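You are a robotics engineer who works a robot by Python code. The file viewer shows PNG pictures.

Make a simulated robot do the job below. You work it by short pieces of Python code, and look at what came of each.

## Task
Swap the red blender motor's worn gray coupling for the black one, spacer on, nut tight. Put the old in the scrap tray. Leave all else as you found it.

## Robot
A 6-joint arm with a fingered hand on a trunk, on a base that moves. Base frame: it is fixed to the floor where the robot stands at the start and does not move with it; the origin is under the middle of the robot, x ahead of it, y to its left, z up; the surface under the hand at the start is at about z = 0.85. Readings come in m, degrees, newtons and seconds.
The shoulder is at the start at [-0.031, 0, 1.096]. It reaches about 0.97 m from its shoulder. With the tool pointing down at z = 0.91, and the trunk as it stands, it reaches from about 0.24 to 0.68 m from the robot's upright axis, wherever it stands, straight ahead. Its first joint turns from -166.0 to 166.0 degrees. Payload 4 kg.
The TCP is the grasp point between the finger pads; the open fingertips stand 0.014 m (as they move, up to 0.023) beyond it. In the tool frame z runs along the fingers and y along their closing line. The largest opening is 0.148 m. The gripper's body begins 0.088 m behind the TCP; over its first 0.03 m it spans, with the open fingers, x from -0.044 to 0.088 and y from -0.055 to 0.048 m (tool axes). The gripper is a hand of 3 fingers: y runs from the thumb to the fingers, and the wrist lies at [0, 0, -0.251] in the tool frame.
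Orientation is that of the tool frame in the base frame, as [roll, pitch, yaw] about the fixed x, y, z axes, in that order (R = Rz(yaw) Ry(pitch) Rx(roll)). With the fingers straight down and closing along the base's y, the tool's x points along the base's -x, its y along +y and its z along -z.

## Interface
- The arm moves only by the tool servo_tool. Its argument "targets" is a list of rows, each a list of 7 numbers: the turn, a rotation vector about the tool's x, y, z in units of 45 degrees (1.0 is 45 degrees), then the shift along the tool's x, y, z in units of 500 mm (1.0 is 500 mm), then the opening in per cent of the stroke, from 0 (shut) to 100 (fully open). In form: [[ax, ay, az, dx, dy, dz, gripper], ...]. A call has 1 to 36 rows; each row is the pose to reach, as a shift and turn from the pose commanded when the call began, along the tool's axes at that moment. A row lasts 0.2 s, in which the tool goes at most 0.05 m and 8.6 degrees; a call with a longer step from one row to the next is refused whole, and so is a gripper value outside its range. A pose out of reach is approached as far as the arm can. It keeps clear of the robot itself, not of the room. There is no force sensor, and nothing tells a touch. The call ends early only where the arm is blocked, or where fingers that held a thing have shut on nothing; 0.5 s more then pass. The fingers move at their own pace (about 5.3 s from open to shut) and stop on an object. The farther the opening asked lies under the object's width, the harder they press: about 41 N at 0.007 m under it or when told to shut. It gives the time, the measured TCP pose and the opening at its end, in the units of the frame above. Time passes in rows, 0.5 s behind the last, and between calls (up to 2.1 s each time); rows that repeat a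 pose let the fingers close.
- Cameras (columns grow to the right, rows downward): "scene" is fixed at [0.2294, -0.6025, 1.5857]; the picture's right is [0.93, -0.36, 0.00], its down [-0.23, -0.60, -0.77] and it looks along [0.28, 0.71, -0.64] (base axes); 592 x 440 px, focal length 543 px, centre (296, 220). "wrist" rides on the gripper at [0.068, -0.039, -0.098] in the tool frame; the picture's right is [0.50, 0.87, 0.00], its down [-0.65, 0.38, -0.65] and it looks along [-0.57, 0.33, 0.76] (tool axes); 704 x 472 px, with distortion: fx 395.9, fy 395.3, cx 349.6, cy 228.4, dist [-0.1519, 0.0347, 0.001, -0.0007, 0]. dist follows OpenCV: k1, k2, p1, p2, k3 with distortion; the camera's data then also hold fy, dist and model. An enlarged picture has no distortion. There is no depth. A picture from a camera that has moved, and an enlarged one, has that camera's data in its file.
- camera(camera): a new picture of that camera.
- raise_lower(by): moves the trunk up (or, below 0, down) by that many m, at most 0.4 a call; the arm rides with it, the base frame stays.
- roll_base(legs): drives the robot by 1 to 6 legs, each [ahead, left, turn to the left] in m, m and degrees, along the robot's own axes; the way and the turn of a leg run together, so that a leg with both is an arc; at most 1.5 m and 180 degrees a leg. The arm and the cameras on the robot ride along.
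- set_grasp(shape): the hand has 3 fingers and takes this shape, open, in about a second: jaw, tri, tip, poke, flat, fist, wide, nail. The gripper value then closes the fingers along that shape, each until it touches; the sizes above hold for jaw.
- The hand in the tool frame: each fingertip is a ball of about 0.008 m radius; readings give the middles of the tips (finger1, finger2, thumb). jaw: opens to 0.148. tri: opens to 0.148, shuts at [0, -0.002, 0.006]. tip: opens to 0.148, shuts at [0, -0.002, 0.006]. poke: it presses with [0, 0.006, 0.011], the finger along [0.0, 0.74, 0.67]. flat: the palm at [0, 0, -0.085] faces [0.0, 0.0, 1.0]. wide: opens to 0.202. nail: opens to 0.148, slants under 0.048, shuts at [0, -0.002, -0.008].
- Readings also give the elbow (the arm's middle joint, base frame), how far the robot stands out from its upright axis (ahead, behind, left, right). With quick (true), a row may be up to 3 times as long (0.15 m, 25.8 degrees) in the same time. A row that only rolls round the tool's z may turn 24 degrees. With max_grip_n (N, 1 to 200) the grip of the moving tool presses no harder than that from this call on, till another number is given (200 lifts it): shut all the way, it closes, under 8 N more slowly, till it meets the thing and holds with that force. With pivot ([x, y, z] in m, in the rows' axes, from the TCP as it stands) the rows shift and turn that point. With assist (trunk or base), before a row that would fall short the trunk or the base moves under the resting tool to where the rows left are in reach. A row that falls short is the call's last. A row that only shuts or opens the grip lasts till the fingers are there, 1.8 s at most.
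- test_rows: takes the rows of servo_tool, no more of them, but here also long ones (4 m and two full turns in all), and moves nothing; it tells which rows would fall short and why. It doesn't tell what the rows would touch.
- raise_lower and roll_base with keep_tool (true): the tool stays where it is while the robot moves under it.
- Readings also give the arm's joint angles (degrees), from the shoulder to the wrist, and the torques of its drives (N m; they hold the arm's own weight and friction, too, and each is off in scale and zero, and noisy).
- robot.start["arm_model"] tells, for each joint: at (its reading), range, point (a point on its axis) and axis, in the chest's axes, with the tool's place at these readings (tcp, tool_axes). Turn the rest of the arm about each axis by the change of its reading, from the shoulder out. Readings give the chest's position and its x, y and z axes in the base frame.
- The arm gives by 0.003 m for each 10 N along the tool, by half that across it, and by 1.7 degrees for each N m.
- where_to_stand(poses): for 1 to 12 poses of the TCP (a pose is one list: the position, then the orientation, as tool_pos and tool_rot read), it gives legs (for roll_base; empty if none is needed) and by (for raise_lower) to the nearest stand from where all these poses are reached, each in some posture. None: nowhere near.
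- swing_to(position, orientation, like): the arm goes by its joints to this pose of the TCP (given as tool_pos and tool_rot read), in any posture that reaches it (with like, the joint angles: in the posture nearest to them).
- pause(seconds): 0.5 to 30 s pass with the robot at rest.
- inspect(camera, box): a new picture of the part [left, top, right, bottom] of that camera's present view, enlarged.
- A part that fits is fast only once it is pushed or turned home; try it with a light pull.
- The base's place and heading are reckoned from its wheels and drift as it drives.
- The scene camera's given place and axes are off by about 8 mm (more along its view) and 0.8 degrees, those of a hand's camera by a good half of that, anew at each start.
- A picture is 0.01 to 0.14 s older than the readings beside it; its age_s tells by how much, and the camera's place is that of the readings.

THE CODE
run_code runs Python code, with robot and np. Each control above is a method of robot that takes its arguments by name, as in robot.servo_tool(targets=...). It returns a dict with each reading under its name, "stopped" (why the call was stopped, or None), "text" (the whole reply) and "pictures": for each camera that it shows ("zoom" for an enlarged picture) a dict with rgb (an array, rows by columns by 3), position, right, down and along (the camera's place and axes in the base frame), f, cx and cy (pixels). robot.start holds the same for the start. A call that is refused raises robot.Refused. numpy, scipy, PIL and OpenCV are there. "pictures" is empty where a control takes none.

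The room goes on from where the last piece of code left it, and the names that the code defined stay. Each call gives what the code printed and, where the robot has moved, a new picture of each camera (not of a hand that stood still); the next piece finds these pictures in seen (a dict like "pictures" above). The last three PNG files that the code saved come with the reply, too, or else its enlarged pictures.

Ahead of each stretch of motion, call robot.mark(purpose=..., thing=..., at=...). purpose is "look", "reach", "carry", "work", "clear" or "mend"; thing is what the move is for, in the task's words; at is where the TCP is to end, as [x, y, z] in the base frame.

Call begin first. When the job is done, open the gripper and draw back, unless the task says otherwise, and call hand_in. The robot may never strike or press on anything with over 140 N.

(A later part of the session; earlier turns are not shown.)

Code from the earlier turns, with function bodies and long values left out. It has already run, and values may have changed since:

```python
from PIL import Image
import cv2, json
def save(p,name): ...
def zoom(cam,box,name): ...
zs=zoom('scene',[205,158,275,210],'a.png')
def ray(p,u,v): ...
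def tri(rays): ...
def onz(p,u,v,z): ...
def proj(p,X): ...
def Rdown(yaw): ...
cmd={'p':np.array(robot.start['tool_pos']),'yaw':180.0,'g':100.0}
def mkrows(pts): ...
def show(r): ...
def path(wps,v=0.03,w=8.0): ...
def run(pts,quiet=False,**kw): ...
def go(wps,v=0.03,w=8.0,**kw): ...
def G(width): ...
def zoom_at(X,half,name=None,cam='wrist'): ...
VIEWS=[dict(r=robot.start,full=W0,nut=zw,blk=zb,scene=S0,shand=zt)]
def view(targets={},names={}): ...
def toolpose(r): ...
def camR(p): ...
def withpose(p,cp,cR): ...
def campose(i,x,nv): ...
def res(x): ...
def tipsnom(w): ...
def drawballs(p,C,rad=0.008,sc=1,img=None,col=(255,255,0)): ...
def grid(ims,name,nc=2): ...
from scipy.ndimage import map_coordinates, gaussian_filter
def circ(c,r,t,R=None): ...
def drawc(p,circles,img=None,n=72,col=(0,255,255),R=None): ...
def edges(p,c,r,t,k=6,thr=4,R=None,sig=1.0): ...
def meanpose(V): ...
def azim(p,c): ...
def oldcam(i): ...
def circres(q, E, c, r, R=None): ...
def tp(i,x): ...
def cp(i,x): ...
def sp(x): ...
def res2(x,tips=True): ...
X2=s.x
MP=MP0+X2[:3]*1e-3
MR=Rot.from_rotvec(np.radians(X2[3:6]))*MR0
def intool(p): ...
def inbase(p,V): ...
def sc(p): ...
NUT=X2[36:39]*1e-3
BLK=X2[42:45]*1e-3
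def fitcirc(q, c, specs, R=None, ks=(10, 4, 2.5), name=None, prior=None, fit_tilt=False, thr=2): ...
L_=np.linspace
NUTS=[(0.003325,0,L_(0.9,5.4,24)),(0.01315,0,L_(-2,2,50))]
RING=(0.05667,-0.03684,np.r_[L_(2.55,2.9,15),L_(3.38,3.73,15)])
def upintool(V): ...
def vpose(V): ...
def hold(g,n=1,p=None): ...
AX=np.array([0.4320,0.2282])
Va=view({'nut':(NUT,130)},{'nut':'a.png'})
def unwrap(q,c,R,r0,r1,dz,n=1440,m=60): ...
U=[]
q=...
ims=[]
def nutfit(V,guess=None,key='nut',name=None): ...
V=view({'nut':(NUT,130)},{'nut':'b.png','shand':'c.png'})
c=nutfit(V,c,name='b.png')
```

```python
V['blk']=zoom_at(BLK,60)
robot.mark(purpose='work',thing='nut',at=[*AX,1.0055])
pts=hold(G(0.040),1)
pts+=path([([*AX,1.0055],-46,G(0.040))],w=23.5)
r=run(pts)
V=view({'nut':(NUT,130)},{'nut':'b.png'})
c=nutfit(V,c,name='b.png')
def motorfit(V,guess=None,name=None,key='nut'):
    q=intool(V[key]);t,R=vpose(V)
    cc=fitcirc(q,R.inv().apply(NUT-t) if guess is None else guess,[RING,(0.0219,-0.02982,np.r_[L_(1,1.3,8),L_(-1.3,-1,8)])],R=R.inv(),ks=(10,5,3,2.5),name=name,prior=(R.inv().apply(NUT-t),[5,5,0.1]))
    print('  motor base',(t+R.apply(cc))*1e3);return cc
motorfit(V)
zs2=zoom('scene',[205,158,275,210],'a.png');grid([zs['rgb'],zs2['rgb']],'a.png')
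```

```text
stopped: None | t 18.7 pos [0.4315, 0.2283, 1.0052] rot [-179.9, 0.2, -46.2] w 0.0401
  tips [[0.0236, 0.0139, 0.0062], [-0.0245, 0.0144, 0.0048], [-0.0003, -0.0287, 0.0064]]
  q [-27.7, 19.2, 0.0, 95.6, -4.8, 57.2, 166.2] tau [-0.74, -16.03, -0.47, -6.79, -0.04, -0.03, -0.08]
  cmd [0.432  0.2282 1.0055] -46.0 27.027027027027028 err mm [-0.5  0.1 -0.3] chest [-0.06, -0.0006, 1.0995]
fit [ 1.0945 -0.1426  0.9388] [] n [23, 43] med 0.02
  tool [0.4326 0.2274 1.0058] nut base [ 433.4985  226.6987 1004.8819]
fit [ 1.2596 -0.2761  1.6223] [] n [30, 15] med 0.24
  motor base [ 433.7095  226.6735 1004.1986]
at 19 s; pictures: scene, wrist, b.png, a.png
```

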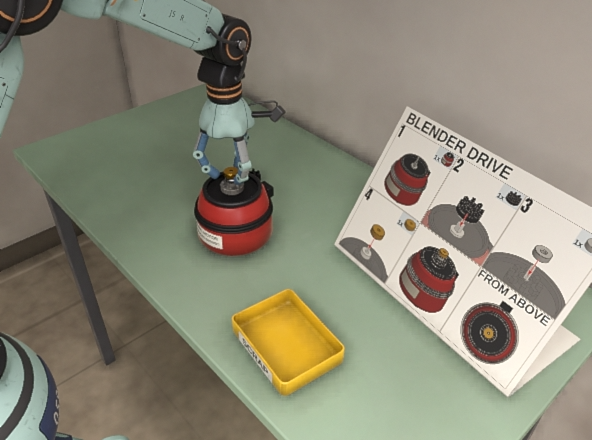

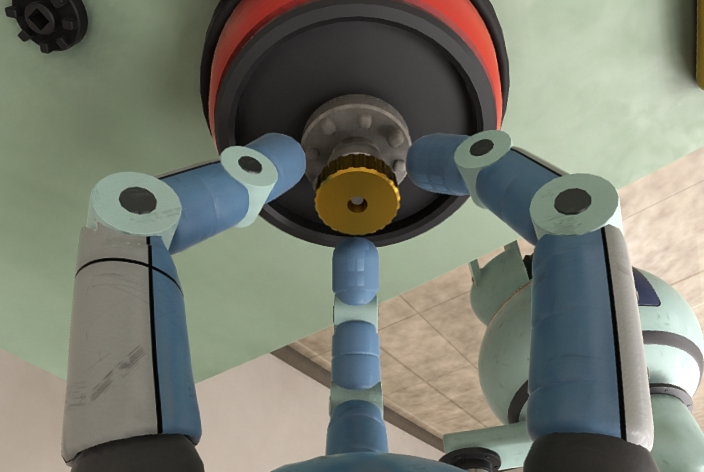

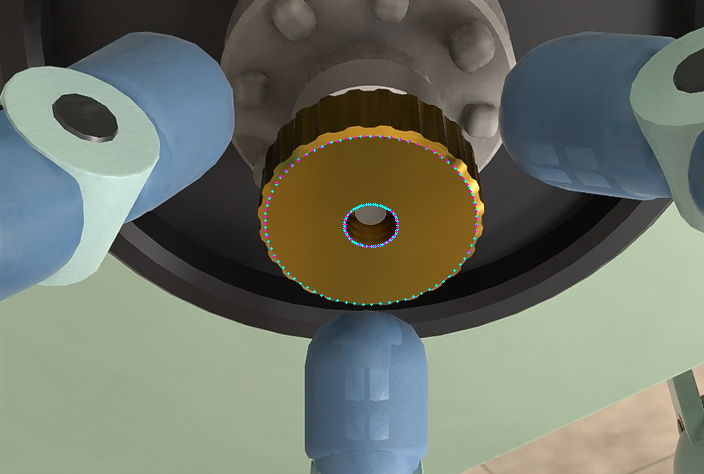

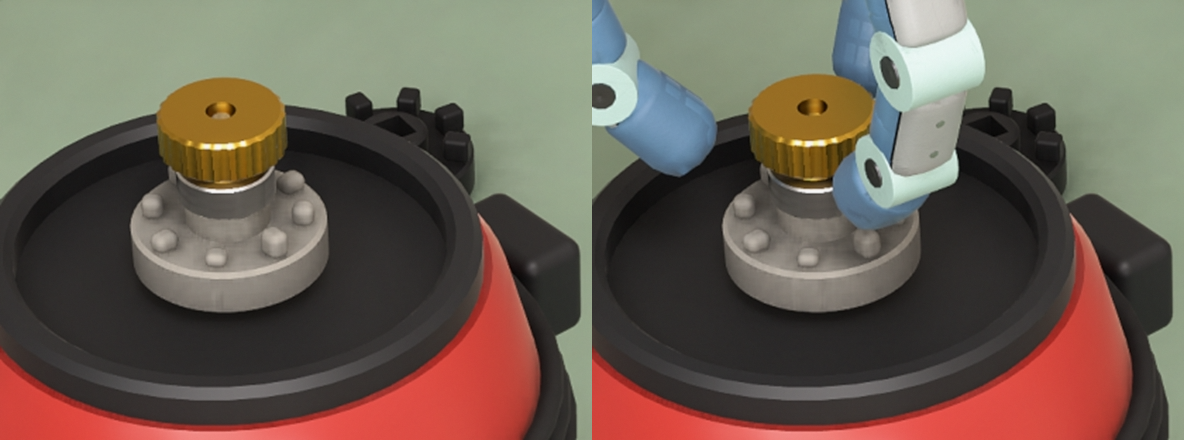

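```python
AX=np.array([0.4325,0.2278]); turns=314/360; Z0=1.0042
def unscrew(first=False):
    global turns,c,V
    z=Z0+turns*1e-3-0.0003
    robot.mark(purpose='work',thing='nut',at=[*AX,z+0.0022])
    pts=[]
    if not first:
        pts+=hold(G(0.040),1)+path([([*AX,z],-46,G(0.040))],w=23.8)
    else: pts+=hold(G(0.040),1,[*AX,z])
    pts+=[(np.array([*AX,z]),-46,G(0.02))]*2
    n=14
    pts+=[(np.array([*AX,z+0.0022*i/n]),-46+332*i/n,G(0.02)) for i in range(1,n+1)]
    r=run(pts,quiet=True,max_grip_n=12);turns+=332/360
    V=view({'nut':(NUT,130)})
    c=nutfit(V,np.array([0,0,0.001]),name='b.png');t,R=vpose(V);zn=(t+R.apply(c))[2]
    print('turns %.2f rise %.2f mm'%(turns,(zn-Z0)*1e3),'w',r['grip_width'],r['joint torques'],r['joint angles'][-1],r['time'])
    return r['stopped'] or abs((zn-Z0)*1e3-turns)>0.7
for k in range(3):
    if unscrew(first=(k==0)): break
zs2=zoom('scene',[205,158,275,210],'a.png')
```

```text
fit [ 4.485  -2.5685 -6.2629] [] n [16, 30] med 0.56
  tool [0.4337 0.2278 1.0044] nut base [ 437.3836  224.1595 1010.6678]
turns 1.79 rise 6.47 mm w 0.0261 [-1.11, -18.49, -0.41, -8.48, 0.03, -0.38, -0.05] -166.3 23.1
at 23 s; pictures: scene, wrist, b.png, a.png
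```

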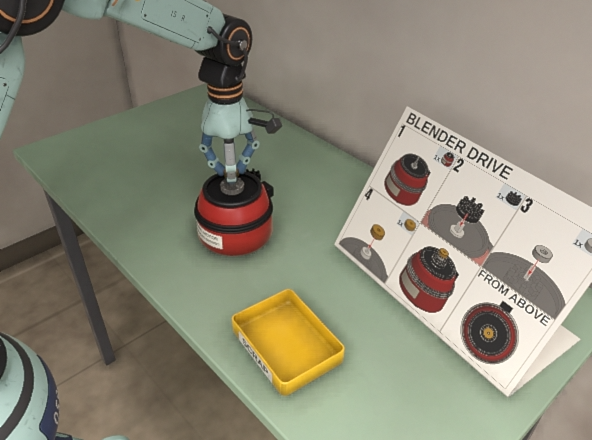

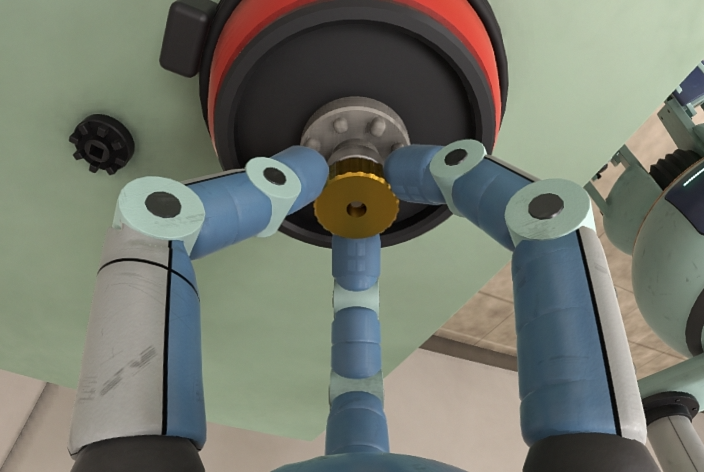

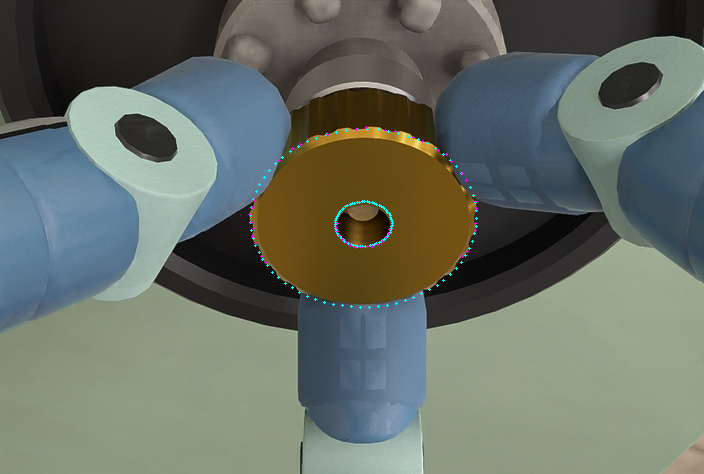

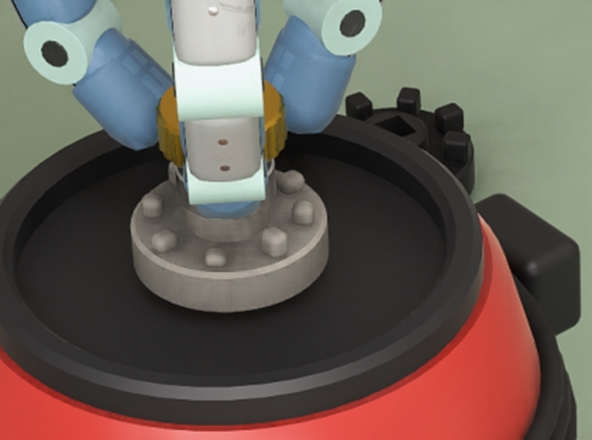

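```python
def nutfit(V,guess=None,key='nut',name=None):
    q=intool(V[key]);t,R=vpose(V);g=R.inv().apply(NUT-t) if guess is None else np.array(guess)
    cc=fitcirc(q,g,NUTS[:1],R=R.inv(),ks=(12,6,3),prior=(g,[0.3,0.3,0.3]))
    cc=fitcirc(q,cc,NUTS,R=R.inv(),ks=(3,2.5),name=name,thr=1)
    print('  tool',t,'nut base',(t+R.apply(cc))*1e3);return cc
c=nutfit(V,[0,0,0],name='b.png');show(V['r']);motorfit(V,name='a.png')
```

```text
fit [ 0.0224  0.1454 -0.0998] [] n [24] med 0.25
fit [ 0.2002  0.0321 -0.3492] [] n [24, 41] med 0.04
  tool [0.4337 0.2278 1.0044] nut base [ 433.6931  227.5635 1004.7612]
stopped: None | t 23.1 pos [0.4333, 0.2281, 1.0057] rot [180.0, 0.2, -73.9] w 0.0261
  tips [[0.0166, 0.0086, 0.0047], [-0.0152, 0.01, 0.0043], [-0.0004, -0.0187, 0.0054]]
  q [-27.6, 19.3, 0.0, 95.5, -4.7, 57.3, -166.3] tau [-1.11, -18.49, -0.41, -8.48, 0.03, -0.38, -0.05]
  cmd [0.4325 0.2278 1.007 ] 286.0 13.513513513513514 err mm [ 0.8     0.3    -1.2722] chest [-0.0599, -0.0006, 1.0995]
fit [ 0.3468 -0.0424  1.4546] [] n [30, 14] med 0.2
  motor base [ 433.8039  227.4454 1002.9572]
at 23 s; pictures: b.png, a.png
```

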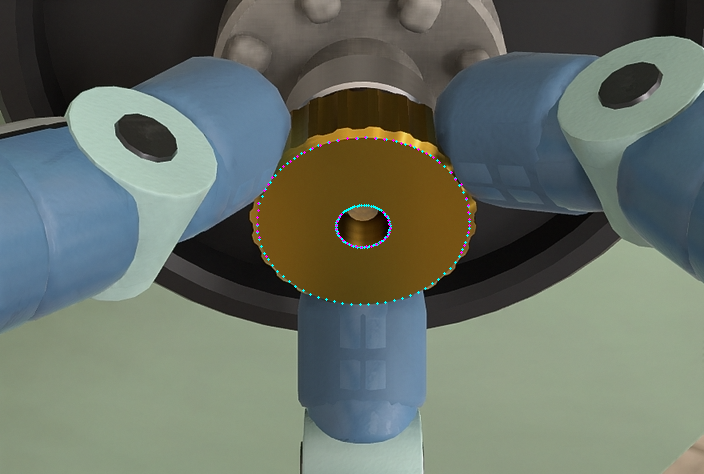

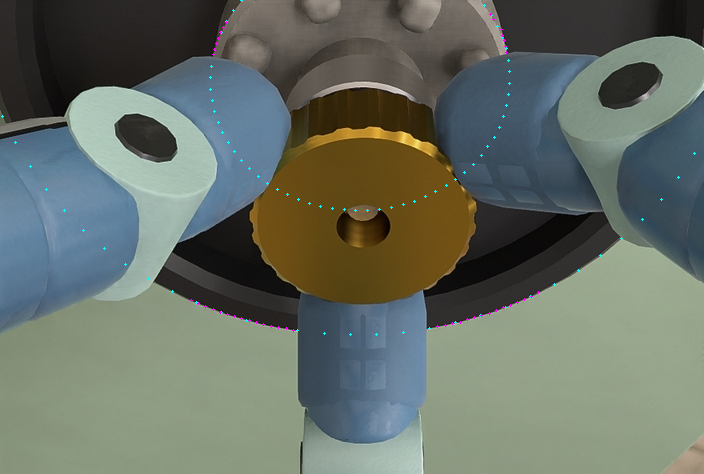

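```python
import io,contextlib
def rise(V,name='b.png',gn=(0,0,0)):
    with contextlib.redirect_stdout(io.StringIO()):
        cn=nutfit(V,gn,name=name); q=intool(V['nut']);t,R=vpose(V);up=R.inv().apply([0,0,1])
        g=cn-up*turns*1e-3
        cm=fitcirc(q,g,[(0.05667,-0.03684,np.r_[L_(2.6,2.85,15),L_(3.43,3.68,15)]),(0.0219,-0.02982,np.r_[L_(1,1.3,8),L_(-1.3,-1,8)])],R=R.inv(),ks=(10,5,3,2.5),prior=(g,[0.05,0.05,5]))
    return cn,cm,(cn-cm)@up*1e3
print(rise(V))
def unscrew():
    global turns,V
    z=Z0+turns*1e-3-0.0002
    robot.mark(purpose='work',thing='nut',at=[*AX,z+0.002])
    pts=hold(G(0.040),1)+path([([*AX,z],-46,G(0.040))],w=23.8)
    pts+=[(np.array([*AX,z]),-46,G(0.02))]*2
    n=14
    pts+=[(np.array([*AX,z+0.002*i/n]),-46+332*i/n,G(0.02)) for i in range(1,n+1)]
    r=run(pts,quiet=True,max_grip_n=12);turns+=332/360
    V=view({'nut':(NUT+[0,0,turns*1e-3-0.003],130)})
    cn,cm,h=rise(V)
    print('turns %.2f rise %.2f mm'%(turns,h),cn*1e3,cm*1e3,'w',r['grip_width'],r['joint torques'],r['joint angles'][-1],r['time'])
    return r['stopped'] or abs(h-turns)>0.5
for k in range(3):
    if unscrew(): break
zs2=zoom('scene',[205,158,275,210],'a.png')
```

```text
(array([ 0.0002,  0.    , -0.0003]), array([0.0002, 0.    , 0.0016]), np.float64(1.9635588968315338))
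turns 2.72 rise 2.81 mm [-0.3642  0.0409 -0.1865] [-0.3469  0.0317  2.6217] w 0.0249 [-1.23, -17.97, -0.31, -7.87, 0.05, -0.28, -0.06] -166.0 31.8
turns 3.64 rise 3.73 mm [0.4259 0.1039 0.3979] [0.4375 0.0772 4.1255] w 0.0257 [-1.1, -18.81, -0.46, -8.42, 0.06, -0.45, -0.07] -166.2 40.3
turns 4.56 rise 6.53 mm [-0.1405 -0.5465 -0.6123] [ 0.1472 -0.6759  5.9133] w 0.0266 [-1.84, -16.67, -0.45, -5.68, 0.33, 0.13, -0.03] -166.3 48.8
at 49 s; pictures: scene, wrist, b.png, a.png
```

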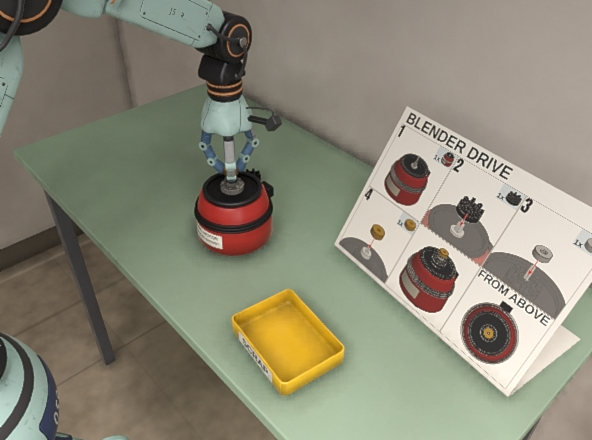

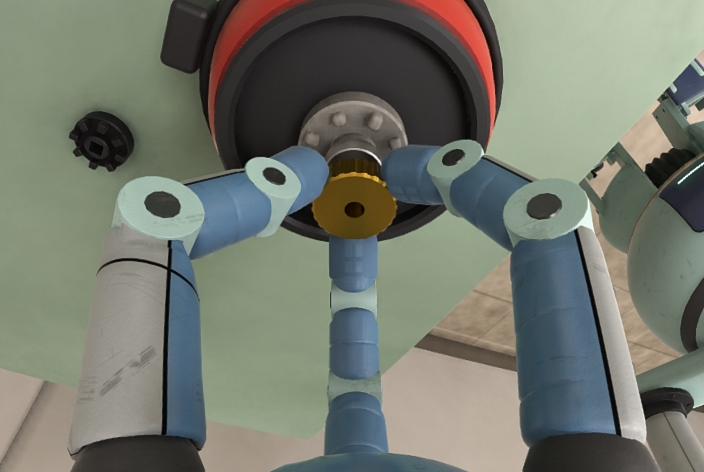

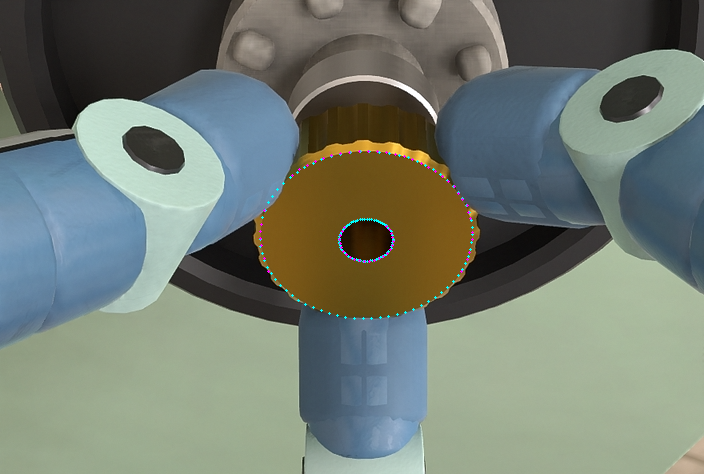

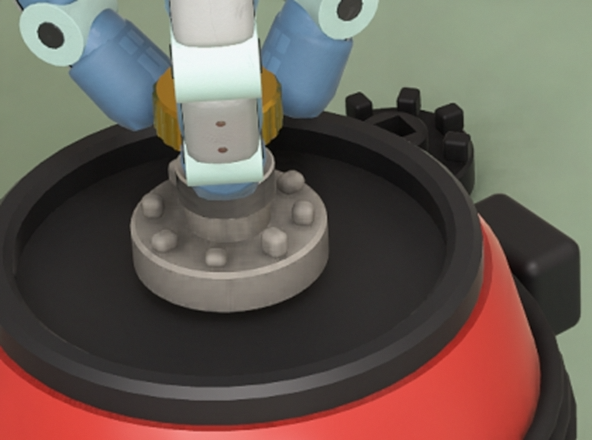

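```python
V['blk']=zoom_at(BLK,50)
NUTSPOT=np.array([0.285,0.305])
robot.mark(purpose='carry',thing='nut',at=[*NUTSPOT,0.865])
r=go([([*AX,1.018],286,cmd['g'],0.002),([*AX,1.04],286,cmd['g'],0.008)])
V=view({'nut':(NUT+[0,0,0.005],130),'blk':(BLK,50)},{'nut':'b.png','blk':'c.png'})
zs3=zoom('scene',[205,150,275,202],'a.png')
```

```text
stopped: None | t 51.5 pos [0.4328, 0.2266, 1.0391] rot [179.8, 0.0, -73.9] w 0.0262
  tips [[0.0159, 0.0093, 0.0047], [-0.0168, 0.0092, 0.0052], [-0.0004, -0.0187, 0.0054]]
  q [-27.9, 17.3, 0.0, 92.7, -4.7, 62.4, -166.2] tau [-0.75, -16.12, -0.27, -7.07, 0.01, -0.13, -0.05]
  cmd [0.4325 0.2278 1.04  ] 286.0 13.513513513513514 err mm [ 0.3 -1.2 -0.9] chest [-0.0599, -0.0006, 1.0995]
at 52 s; pictures: scene, wrist, b.png, c.png, a.png
```

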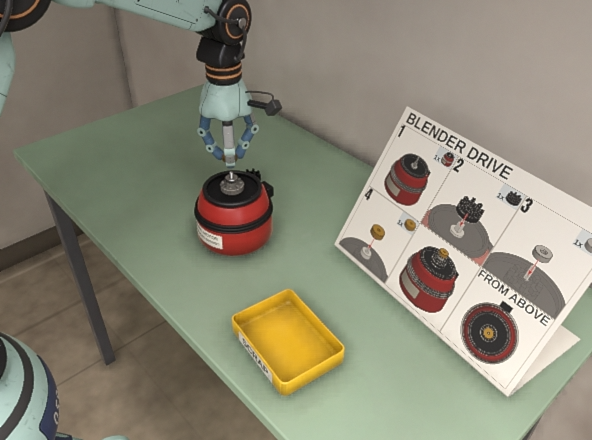

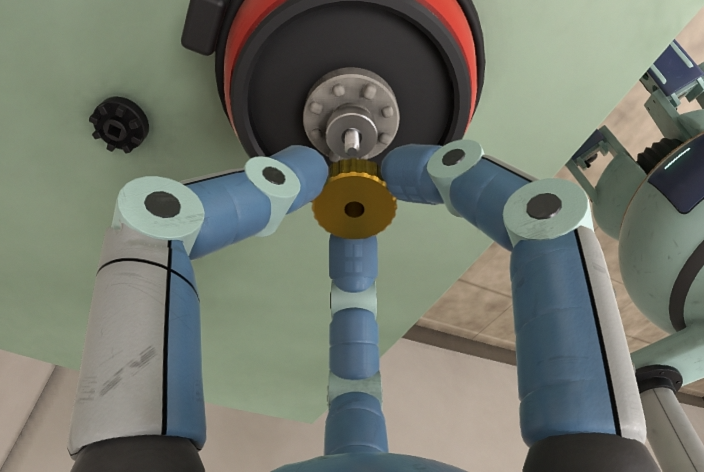

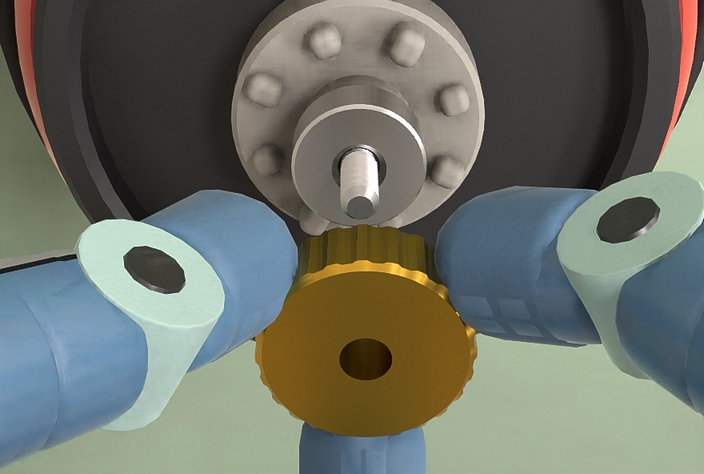

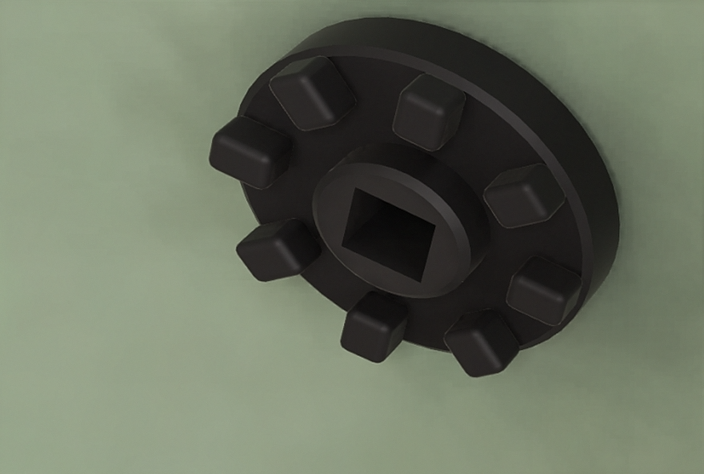

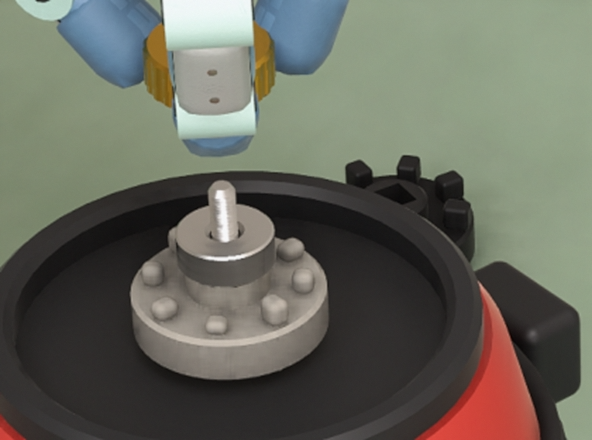

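```python
VS=V
t,R=vpose(V);q=intool(V['nut'])
g=R.inv().apply(NUT-t)
cm=fitcirc(q,g,[(0.0219,-0.02982,np.r_[L_(1.5,2.4,18),L_(-2.4,-1.5,18)]),(0.05667,-0.03684,np.r_[L_(1.3,1.8,15),L_(-1.8,-1.3,15)])],R=R.inv(),ks=(6,3,2.5),prior=(g,[1,1,1]))
print('motor',t+R.apply(cm))
tS=NUT-R.apply(cm)
def inb(p,t,R): return withpose(p,t+R.apply(MP),R*MR)
q=inb(V['nut'],tS,R)
def onaxis(q,u,v,xy):
    return tri([ray(q,u,v),(np.array([*xy[:2],0.]),np.array([0,0,1.]))])
print('stud tip',onaxis(q,360,207,NUT),'spacer top',onaxis(q,359,166,NUT))
SPT=onaxis(q,359,166,NUT)[0]
im=drawc(q,[(SPT,0.0043),(SPT,0.0103),(SPT-[0,0,0.0007],0.011),(SPT-[0,0,0.008],0.011),(SPT-[0,0,0.015],0.0095)],n=40)
Image.fromarray(cv2.resize(im[0:260,200:520],None,fx=3,fy=3,interpolation=cv2.INTER_CUBIC)).save('a.png')
CO=[(withpose(VIEWS[0]['blk'],*cp(0,X2)),[(339,273),(397,288),(376,332),(318,318)]),(withpose(VIEWS[1]['blk'],*cp(1,X2)),[(360,159),(391,196),(340,245),(308,210)]),(inb(V['blk'],tS,R),[(356,187),(435,224),(421,282),(342,246)])]
def diag(P):
    h=[np.array([*p,1.]) for p in P];x=np.cross(np.cross(h[0],h[2]),np.cross(h[1],h[3]));return x[:2]/x[2]
B,e=tri([ray(q_,*diag(P)) for q_,P in CO]);print(B,e)
ims=[]
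for q_,P in CO:
    C=np.array([onz(q_,*p,B[2]) for p in P]);m=C.mean(0);d=C-m
    print(np.linalg.norm(d,axis=1)*1e3*np.sqrt(2),np.degrees(np.arctan2(d[:,1],d[:,0]))%90)
    ims.append(drawc(q_,[(m,0.0087),(m-[0,0,0.0068],0.0219),(m-[0,0,0.0172],0.0219),(m+[0,0,0.001],0.0205)]))
grid(ims,'b.png')
```

```text
fit [-0.3833 -1.0627 34.9757] [] n [36, 27] med 0.13
motor [0.4342 0.2275 1.0039]
stud tip (array([0.4329, 0.2271, 1.0024]), [np.float64(8.163890398816973e-05), np.float64(8.163890398815472e-05)]) spacer top (array([0.4329, 0.2271, 0.9893]), [np.float64(6.819202919125434e-05), np.float64(6.819202919117525e-05)])
[0.5226 0.3987 0.8692] [np.float64(5.75897534185737e-05), np.float64(4.692363996034139e-05), np.float64(2.6301128428930564e-05)]
[9.7028 9.4136 9.6522 9.5122] [58.0147 56.9349 58.6048 57.254 ]
[9.5926 9.5467 9.5232 9.6296] [59.0051 56.8348 59.519  57.2693]
[9.5887 9.5909 9.6445 9.6832] [57.9858 59.2266 58.5406 58.8876]
at 52 s; pictures: a.png, b.png
```

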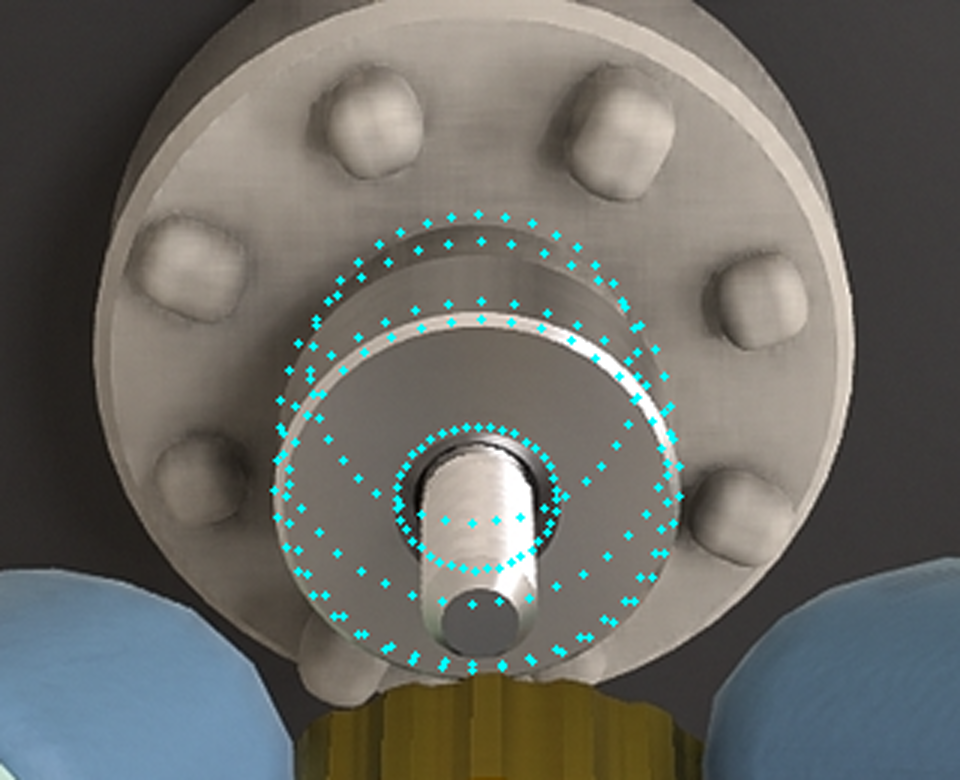

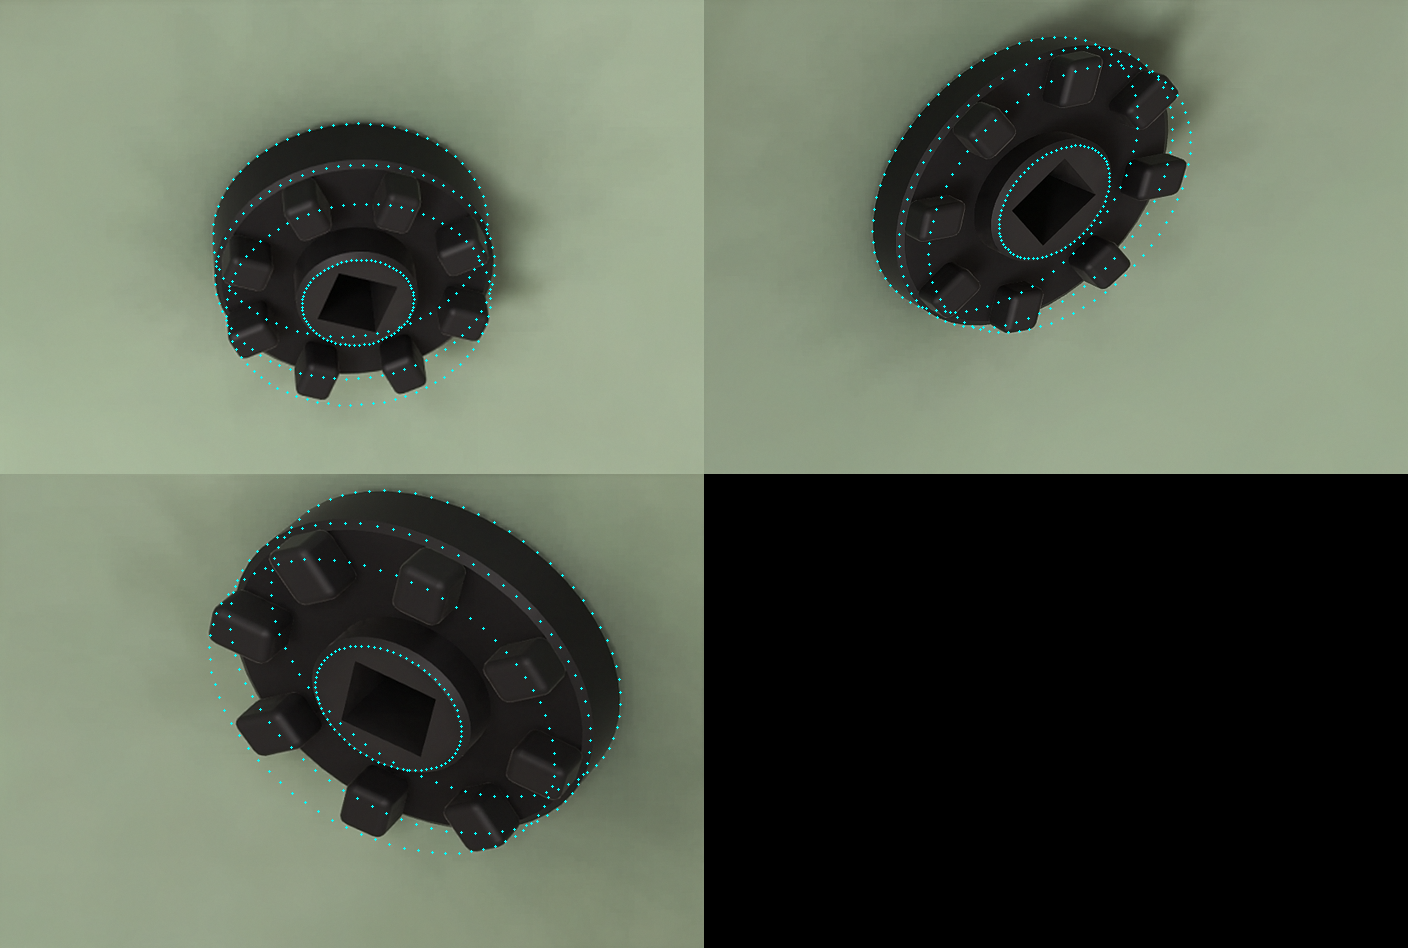

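```python
BLK=B.copy();TZ=0.851
from scipy.interpolate import PchipInterpolator
def curve(ps,yaw,g,v=0.03,w=8.0,yaw_span=(0,1),nmin=2):
    P=np.vstack([cmd['p'],*ps]);s=np.r_[0,np.cumsum(np.linalg.norm(np.diff(P,axis=0),axis=1))]
    f=PchipInterpolator(s/s[-1],P);n=max(nmin,int(np.ceil(max(s[-1]/v,abs(yaw-cmd['yaw'])/w/(yaw_span[1]-yaw_span[0])))))
    return [(f(i/n),cmd['yaw']+(yaw-cmd['yaw'])*float(np.clip((i/n-yaw_span[0])/(yaw_span[1]-yaw_span[0]),0,1)),g) for i in range(1,n+1)]
def line(pts,p,v,g=None,yaw=None):
    p0,y0,g0=pts[-1] if pts else (cmd['p'],cmd['yaw'],cmd['g']);p=np.array(p,float);y=y0 if yaw is None else yaw
    n=max(1,int(np.ceil(np.linalg.norm(p-p0)/v-1e-9)))
    return pts+[(p0+(p-p0)*i/n,y0+(y-y0)*i/n,g0 if g is None else g) for i in range(1,n+1)]
def then(pts,*a,**k):
    sv=dict(cmd)
    if pts: cmd['p'],cmd['yaw'],cmd['g']=pts[-1]
    out=pts+curve(*a,**k);cmd.update(sv);return out
pts=curve([[0.36,0.266,1.035],[0.30,0.297,0.985],[*NUTSPOT,0.92],[*NUTSPOT,0.882]],200,cmd['g'],yaw_span=(0,0.8))
pts=line(pts,[*NUTSPOT,0.871],0.006);pts=line(pts,[*NUTSPOT,0.8653],0.002)
r=run(pts)
V=view({'nut':([*NUTSPOT,0.862],130)},{'nut':'b.png','shand':'a.png'})
c=nutfit(V,[0,-0.0005,-0.0006],name='b.png')
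```

```text
stopped: None | t 55.6 pos [0.2865, 0.3048, 0.8653] rot [180.0, 0.0, -159.9] w 0.0267
  tips [[0.0159, 0.0093, 0.0047], [-0.0168, 0.0092, 0.0052], [-0.0004, -0.0187, 0.0054]]
  q [-44.4, 25.5, 0.0, 117.2, -12.2, 31.4, -55.6] tau [-1.37, -15.93, -0.25, -4.28, -0.04, -0.09, -0.02]
  cmd [0.285  0.305  0.8653] 200.0 13.513513513513514 err mm [ 1.5 -0.2  0. ] chest [-0.0599, -0.0006, 1.0995]
fit [-0.169  -0.6231 -0.6426] [] n [24] med 0.04
fit [-0.2034 -0.597  -0.5158] [] n [24, 45] med 0.3
  tool [0.2868 0.3049 0.8644] nut base [287.1643 304.4299 864.9638]
at 56 s; pictures: scene, wrist, a.png, b.png
```

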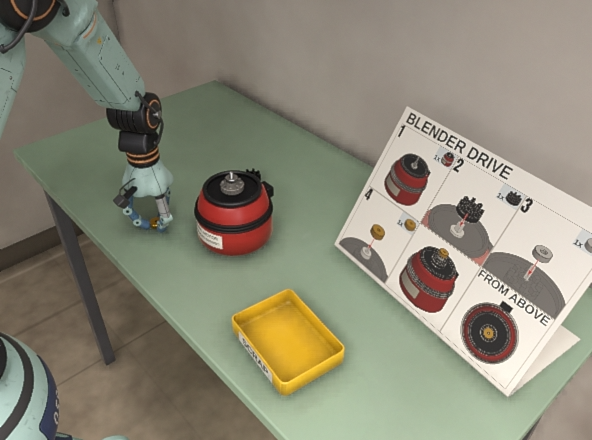

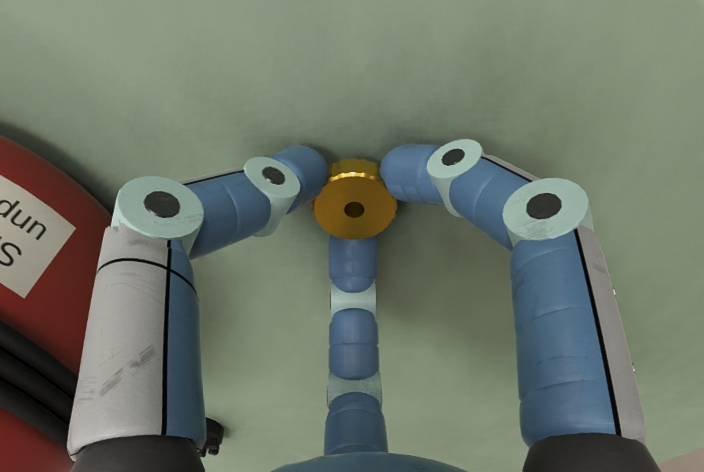

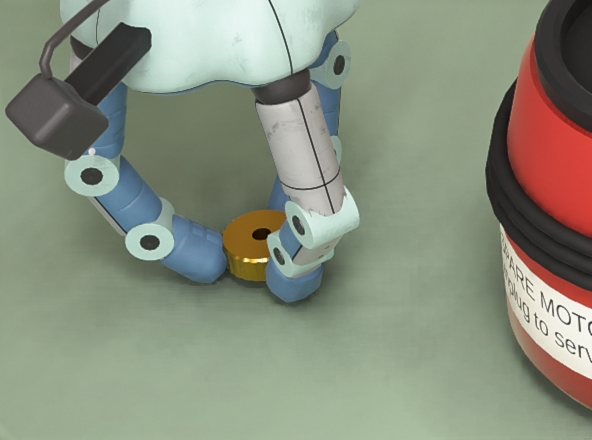

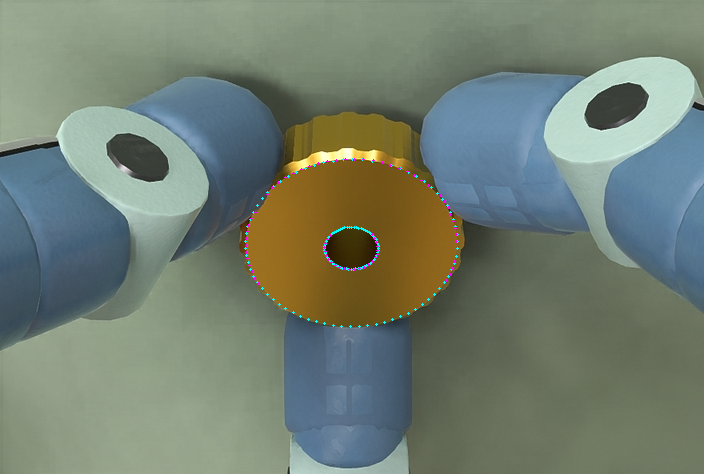

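```python
robot.mark(purpose='clear',thing='nut',at=[*NUTSPOT,0.89])
r=run(hold(G(0.038),1))
V=view({'nut':([*NUTSPOT,0.862],130)},{'shand':'a.png'})
c=nutfit(V,[0,-0.0005,0.0],name='c.png');NUTREST=dict(c=c,cmd=dict(cmd),V=V)
robot.mark(purpose='reach',thing='spacer',at=[*AX,0.992])
pts=line([],[*NUTSPOT,0.885],0.01)
pts=then(pts,[[*NUTSPOT,0.92],[0.30,0.297,0.985],[0.37,0.26,1.035],[*AX,1.035]],200,G(0.034))
pts=line(pts,[*AX,1.015],0.01)
r=run(pts)
V=view({'nut':(SPT,130)},{'nut':'b.png'})
```

```text
stopped: None | t 56.8 pos [0.2865, 0.3048, 0.8656] rot [180.0, 0.1, -159.9] w 0.0382
  tips [[0.023, 0.0129, 0.0065], [-0.0234, 0.0136, 0.0057], [0.0005, -0.0261, 0.0056]]
  q [-44.4, 25.5, 0.0, 117.2, -12.2, 31.4, -55.6] tau [-1.37, -15.14, -0.17, -4.59, -0.01, -0.03, -0.01]
  cmd [0.285  0.305  0.8653] 200.0 25.675675675675674 err mm [ 1.5 -0.2  0.3] chest [-0.06, -0.0006, 1.0995]
fit [ 0.0421 -0.5055  0.7277] [] n [24] med 0.03
fit [-0.3773 -0.2475  1.3233] [] n [24, 50] med 0.02
  tool [0.2868 0.305  0.8647] nut base [287.2351 304.8622 863.3665]
stopped: None | t 59.7 pos [0.4368, 0.2292, 1.0142] rot [180.0, 0.0, -159.9] w 0.0338
  tips [[0.0214, 0.0113, 0.0058], [-0.0212, 0.0116, 0.0063], [-0.0002, -0.0245, 0.0055]]
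  q [-27.8, 19.3, 0.0, 94.0, -4.9, 58.8, -80.1] tau [-1.4, -17.06, -0.38, -6.55, -0.09, -0.08, 0.02]
  cmd [0.4325 0.2278 1.015 ] 200.0 22.972972972972975 err mm [ 4.3  1.4 -0.8] chest [-0.0598, -0.0006, 1.0995]
at 60 s; pictures: scene, wrist, a.png, c.png, b.png
```

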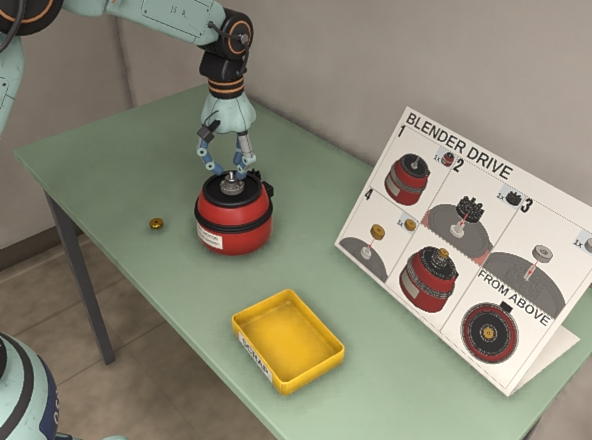

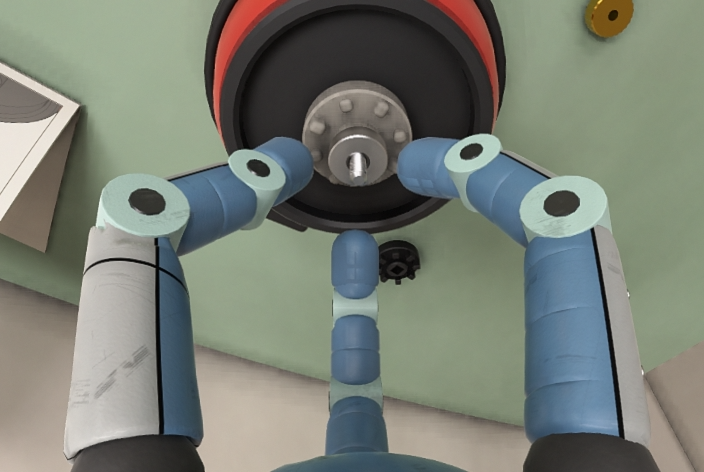

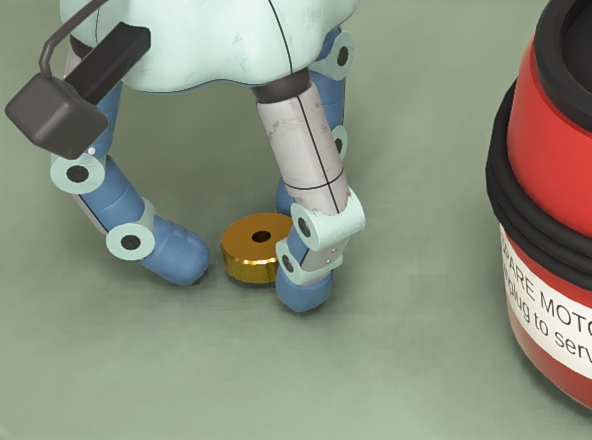

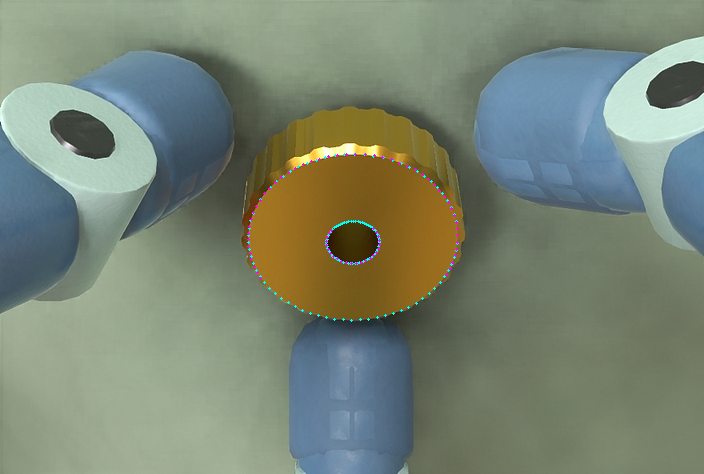

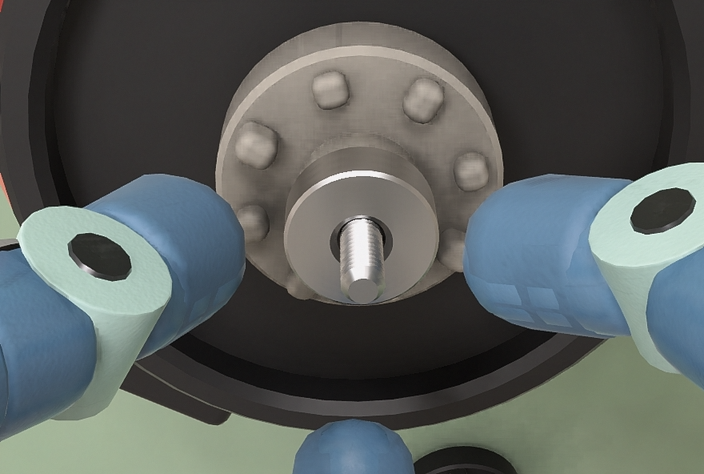

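```python
def motor_in_tool(V,specs,key='nut',name=None,g=None,ks=(12,6,3,2.5),pr=(2,2,2)):
    t,R=vpose(V);q=intool(V[key]);g=R.inv().apply(NUT-t) if g is None else g
    cm=fitcirc(q,g,specs,R=R.inv(),ks=ks,prior=(g,pr),name=name)
    ti=NUT-R.apply(cm);print(' read',t,'implied tool',ti,'minus cmd (mm)',(ti-V['cmd']['p'])*1e3);return cm,ti
t,R=vpose(V);q=intool(V['nut'])
g=onz(q,362,291,0.0125)-[0,0,0.002]
cm,ti=motor_in_tool(V,[(0.0219,-0.02982,np.r_[L_(1.3,1.6,10),L_(-1.6,-1.3,10)]),(0.05667,-0.03684,np.r_[L_(2.65,2.9,15),L_(3.35,3.5,15)]),(0.002,-0.002,L_(0,6.2,12))],g=g,name='a.png',ks=(5,3,2.5))
SPS=[(0.0100,0,L_(-1.2,1.2,30)),(0.00405,0,np.r_[L_(-2.1,2.1,30)]),(0.01075,-0.0007,np.r_[L_(1.7,2.6,12),L_(-2.6,-1.7,12)])]
cs=fitcirc(q,cm+[0,0,0.015],SPS,R=R.inv(),ks=(3,2.5),name='b.png',prior=(cm+[0,0,0.015],[1,1,0.05]))
V['blk']=zoom_at(BLK,50);V['nut2']=zoom_at([0.2872,0.3049,0.8637],60,'c.png')
```

```text
fit [ 3.5721 -0.84    9.5677] [] n [19, 30, 12] med 0.24
 read [0.437  0.2296 1.0128] implied tool [0.436  0.2292 1.0139] minus cmd (mm) [ 3.5493  1.3668 -1.1253]
fit [ 3.387  -0.8316 24.5638] [] n [28, 19, 0] med 0.45
at 60 s; pictures: a.png, b.png, c.png
```

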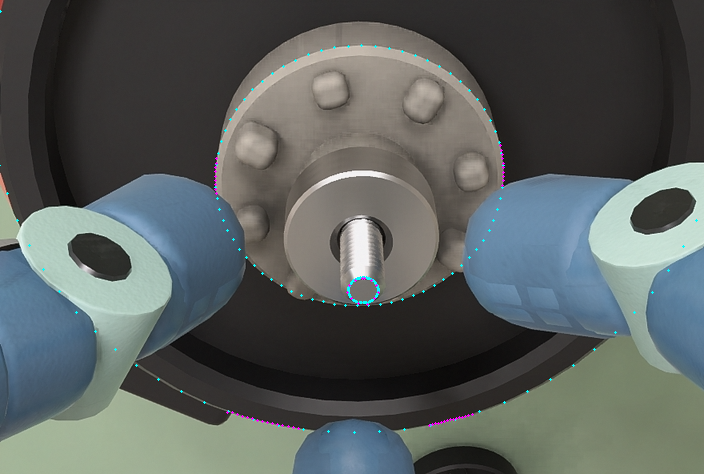

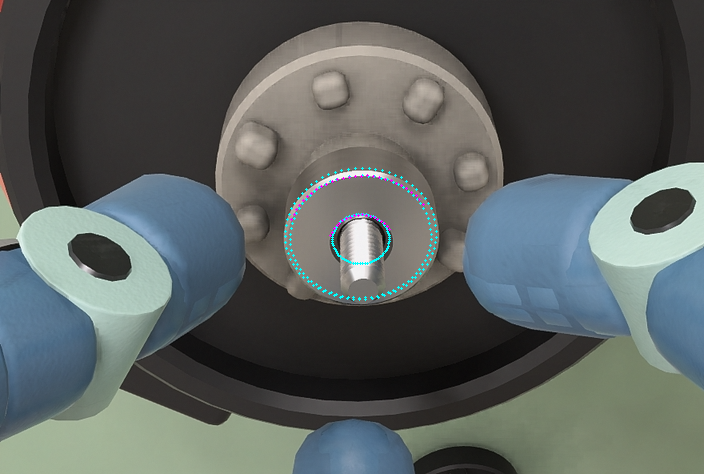

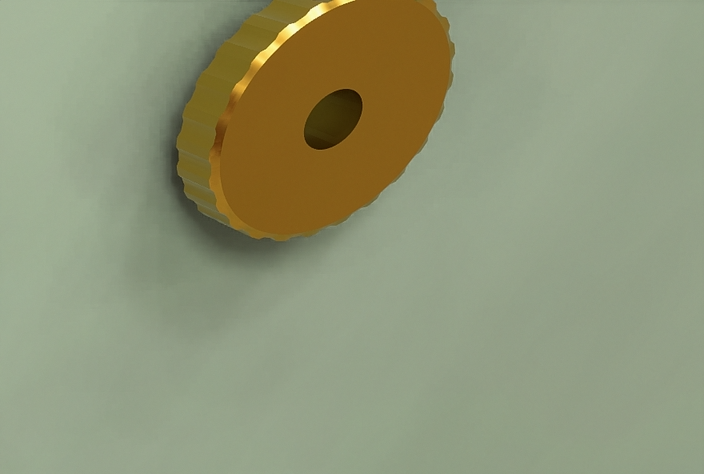

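```python
q=inb(V['nut'],ti,R)
for uv in [(257,145),(330,89),(423,100),(471,172)]:
    P=onz(q,*uv,0.9775)-NUT;print(np.hypot(*P[:2])*1e3,np.degrees(np.arctan2(P[1],P[0]))%360)
zs4=zoom('scene',[215,165,255,200],'b.png')
q=sc(zs3);off=np.array([221.5,186])-proj(q,NUT-[0,0,0.002])[0];print(off)
im=cv2.resize(zs3['rgb'],None,fx=4,fy=4,interpolation=cv2.INTER_CUBIC)
P=onz(inb(V['nut'],ti,R),330,89,0.9775)-NUT;a0=np.arctan2(P[1],P[0])
for k in range(8):
    a=a0+k*np.pi/4
    for h in range(0,8):
        u,v=proj(q,[NUT[0]+0.0175*np.cos(a),NUT[1]+0.0175*np.sin(a),0.9753+h*1e-3])[0]+off
        cv2.circle(im,(int(u*4+1.5),int(v*4+1.5)),2,(255,0,0) if h%5==0 else (0,255,255),-1)
    cv2.putText(im,'%d'%(np.degrees(a)%360),(int(u*4),int(v*4)-8),0,0.7,(255,255,0),2)
Image.fromarray(im[680:1560,480:1360]).save('a.png')
zoom('scene',[192,140,232,170],'c.png')
```

```text
17.183382125181623 290.6974229833024
17.43184750718686 244.51081274796755
17.606277116637617 200.26562180591316
16.992366445606354 154.1096224320753
[0.3045 0.7411]
at 60 s; pictures: b.png, a.png, c.png
```

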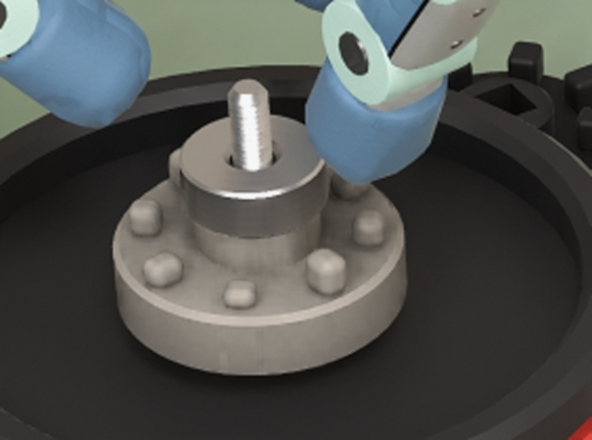

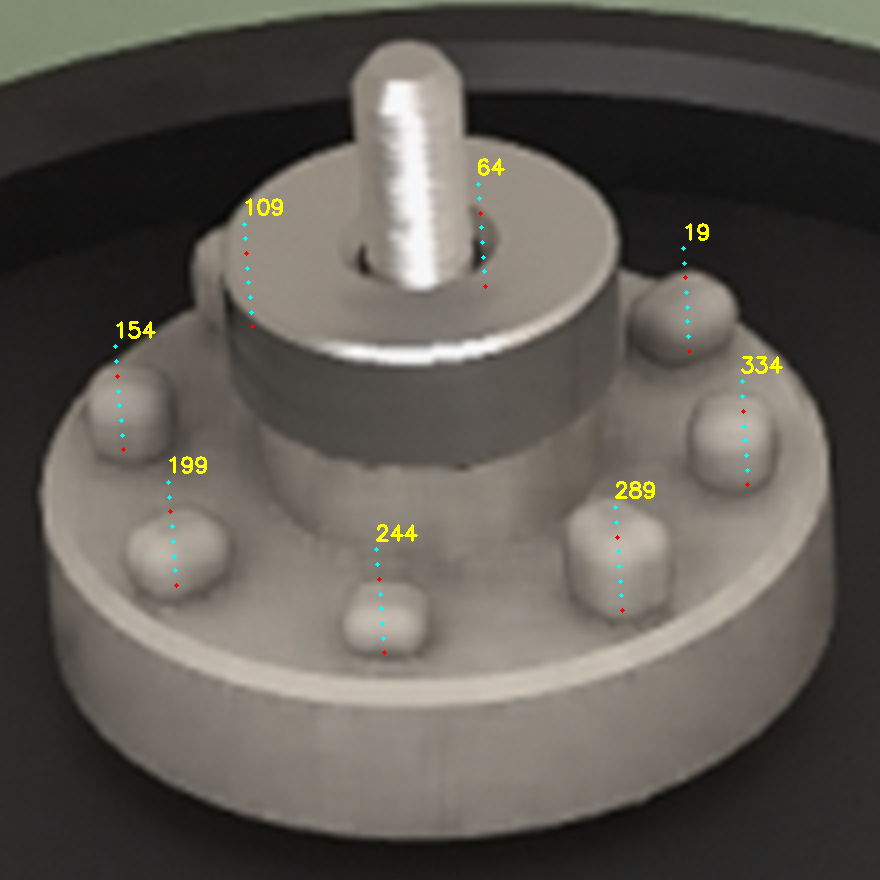

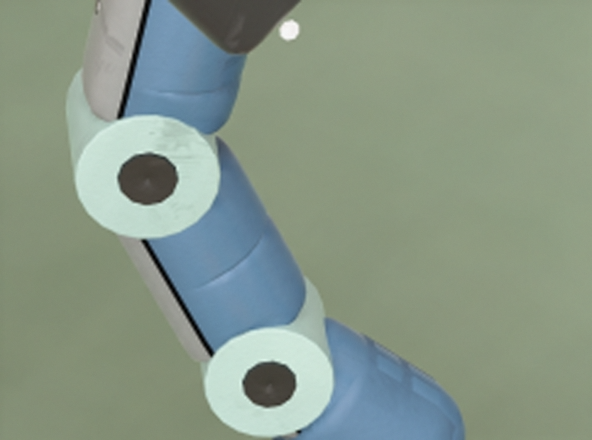

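```python
OFF=ti-cmd['p']
tgt=np.array([NUT[0],NUT[1],0.9925])
r=go([(tgt-OFF+[0,0,0.008],221.5,G(0.032),0.006),(tgt-OFF,221.5,G(0.032),0.004)])
V=view({'nut':(SPT,130)},{'nut':'b.png'})
zoom('scene',[205,150,275,202],'c.png')
MS=[(0.05667,-0.03684,np.r_[L_(2.6,2.85,15),L_(3.43,3.68,15)]),(0.002,-0.002,L_(0,6.2,12)),(0.0219,-0.02982,np.r_[L_(0.9,1.2,10),L_(-1.2,-0.9,10)])]
cm,ti=motor_in_tool(V,MS,name='b.png')
```

```text
stopped: None | t 61.1 pos [0.4303, 0.2276, 0.996] rot [-180.0, 0.2, -138.5] w 0.0335
  tips [[0.0214, 0.0113, 0.0058], [-0.0207, 0.0127, 0.0049], [0.0001, -0.0236, 0.0058]]
  q [-27.7, 19.6, 0.0, 96.9, -5.0, 55.4, -101.3] tau [-0.25, -13.35, -0.55, -3.82, -0.05, 0.17, -0.06]
  cmd [0.4294 0.2258 0.9936] 221.5 21.62162162162162 err mm [0.8824 1.8121 2.3747] chest [-0.0603, -0.0007, 1.0996]
fit [-2.9864 -1.4853 -7.4938] [] n [30, 10, 6] med 0.24
 read [0.4314 0.2263 0.9953] implied tool [0.4298 0.2263 0.9968] minus cmd (mm) [0.3554 0.5246 3.1781]
at 61 s; pictures: scene, wrist, c.png, b.png
```

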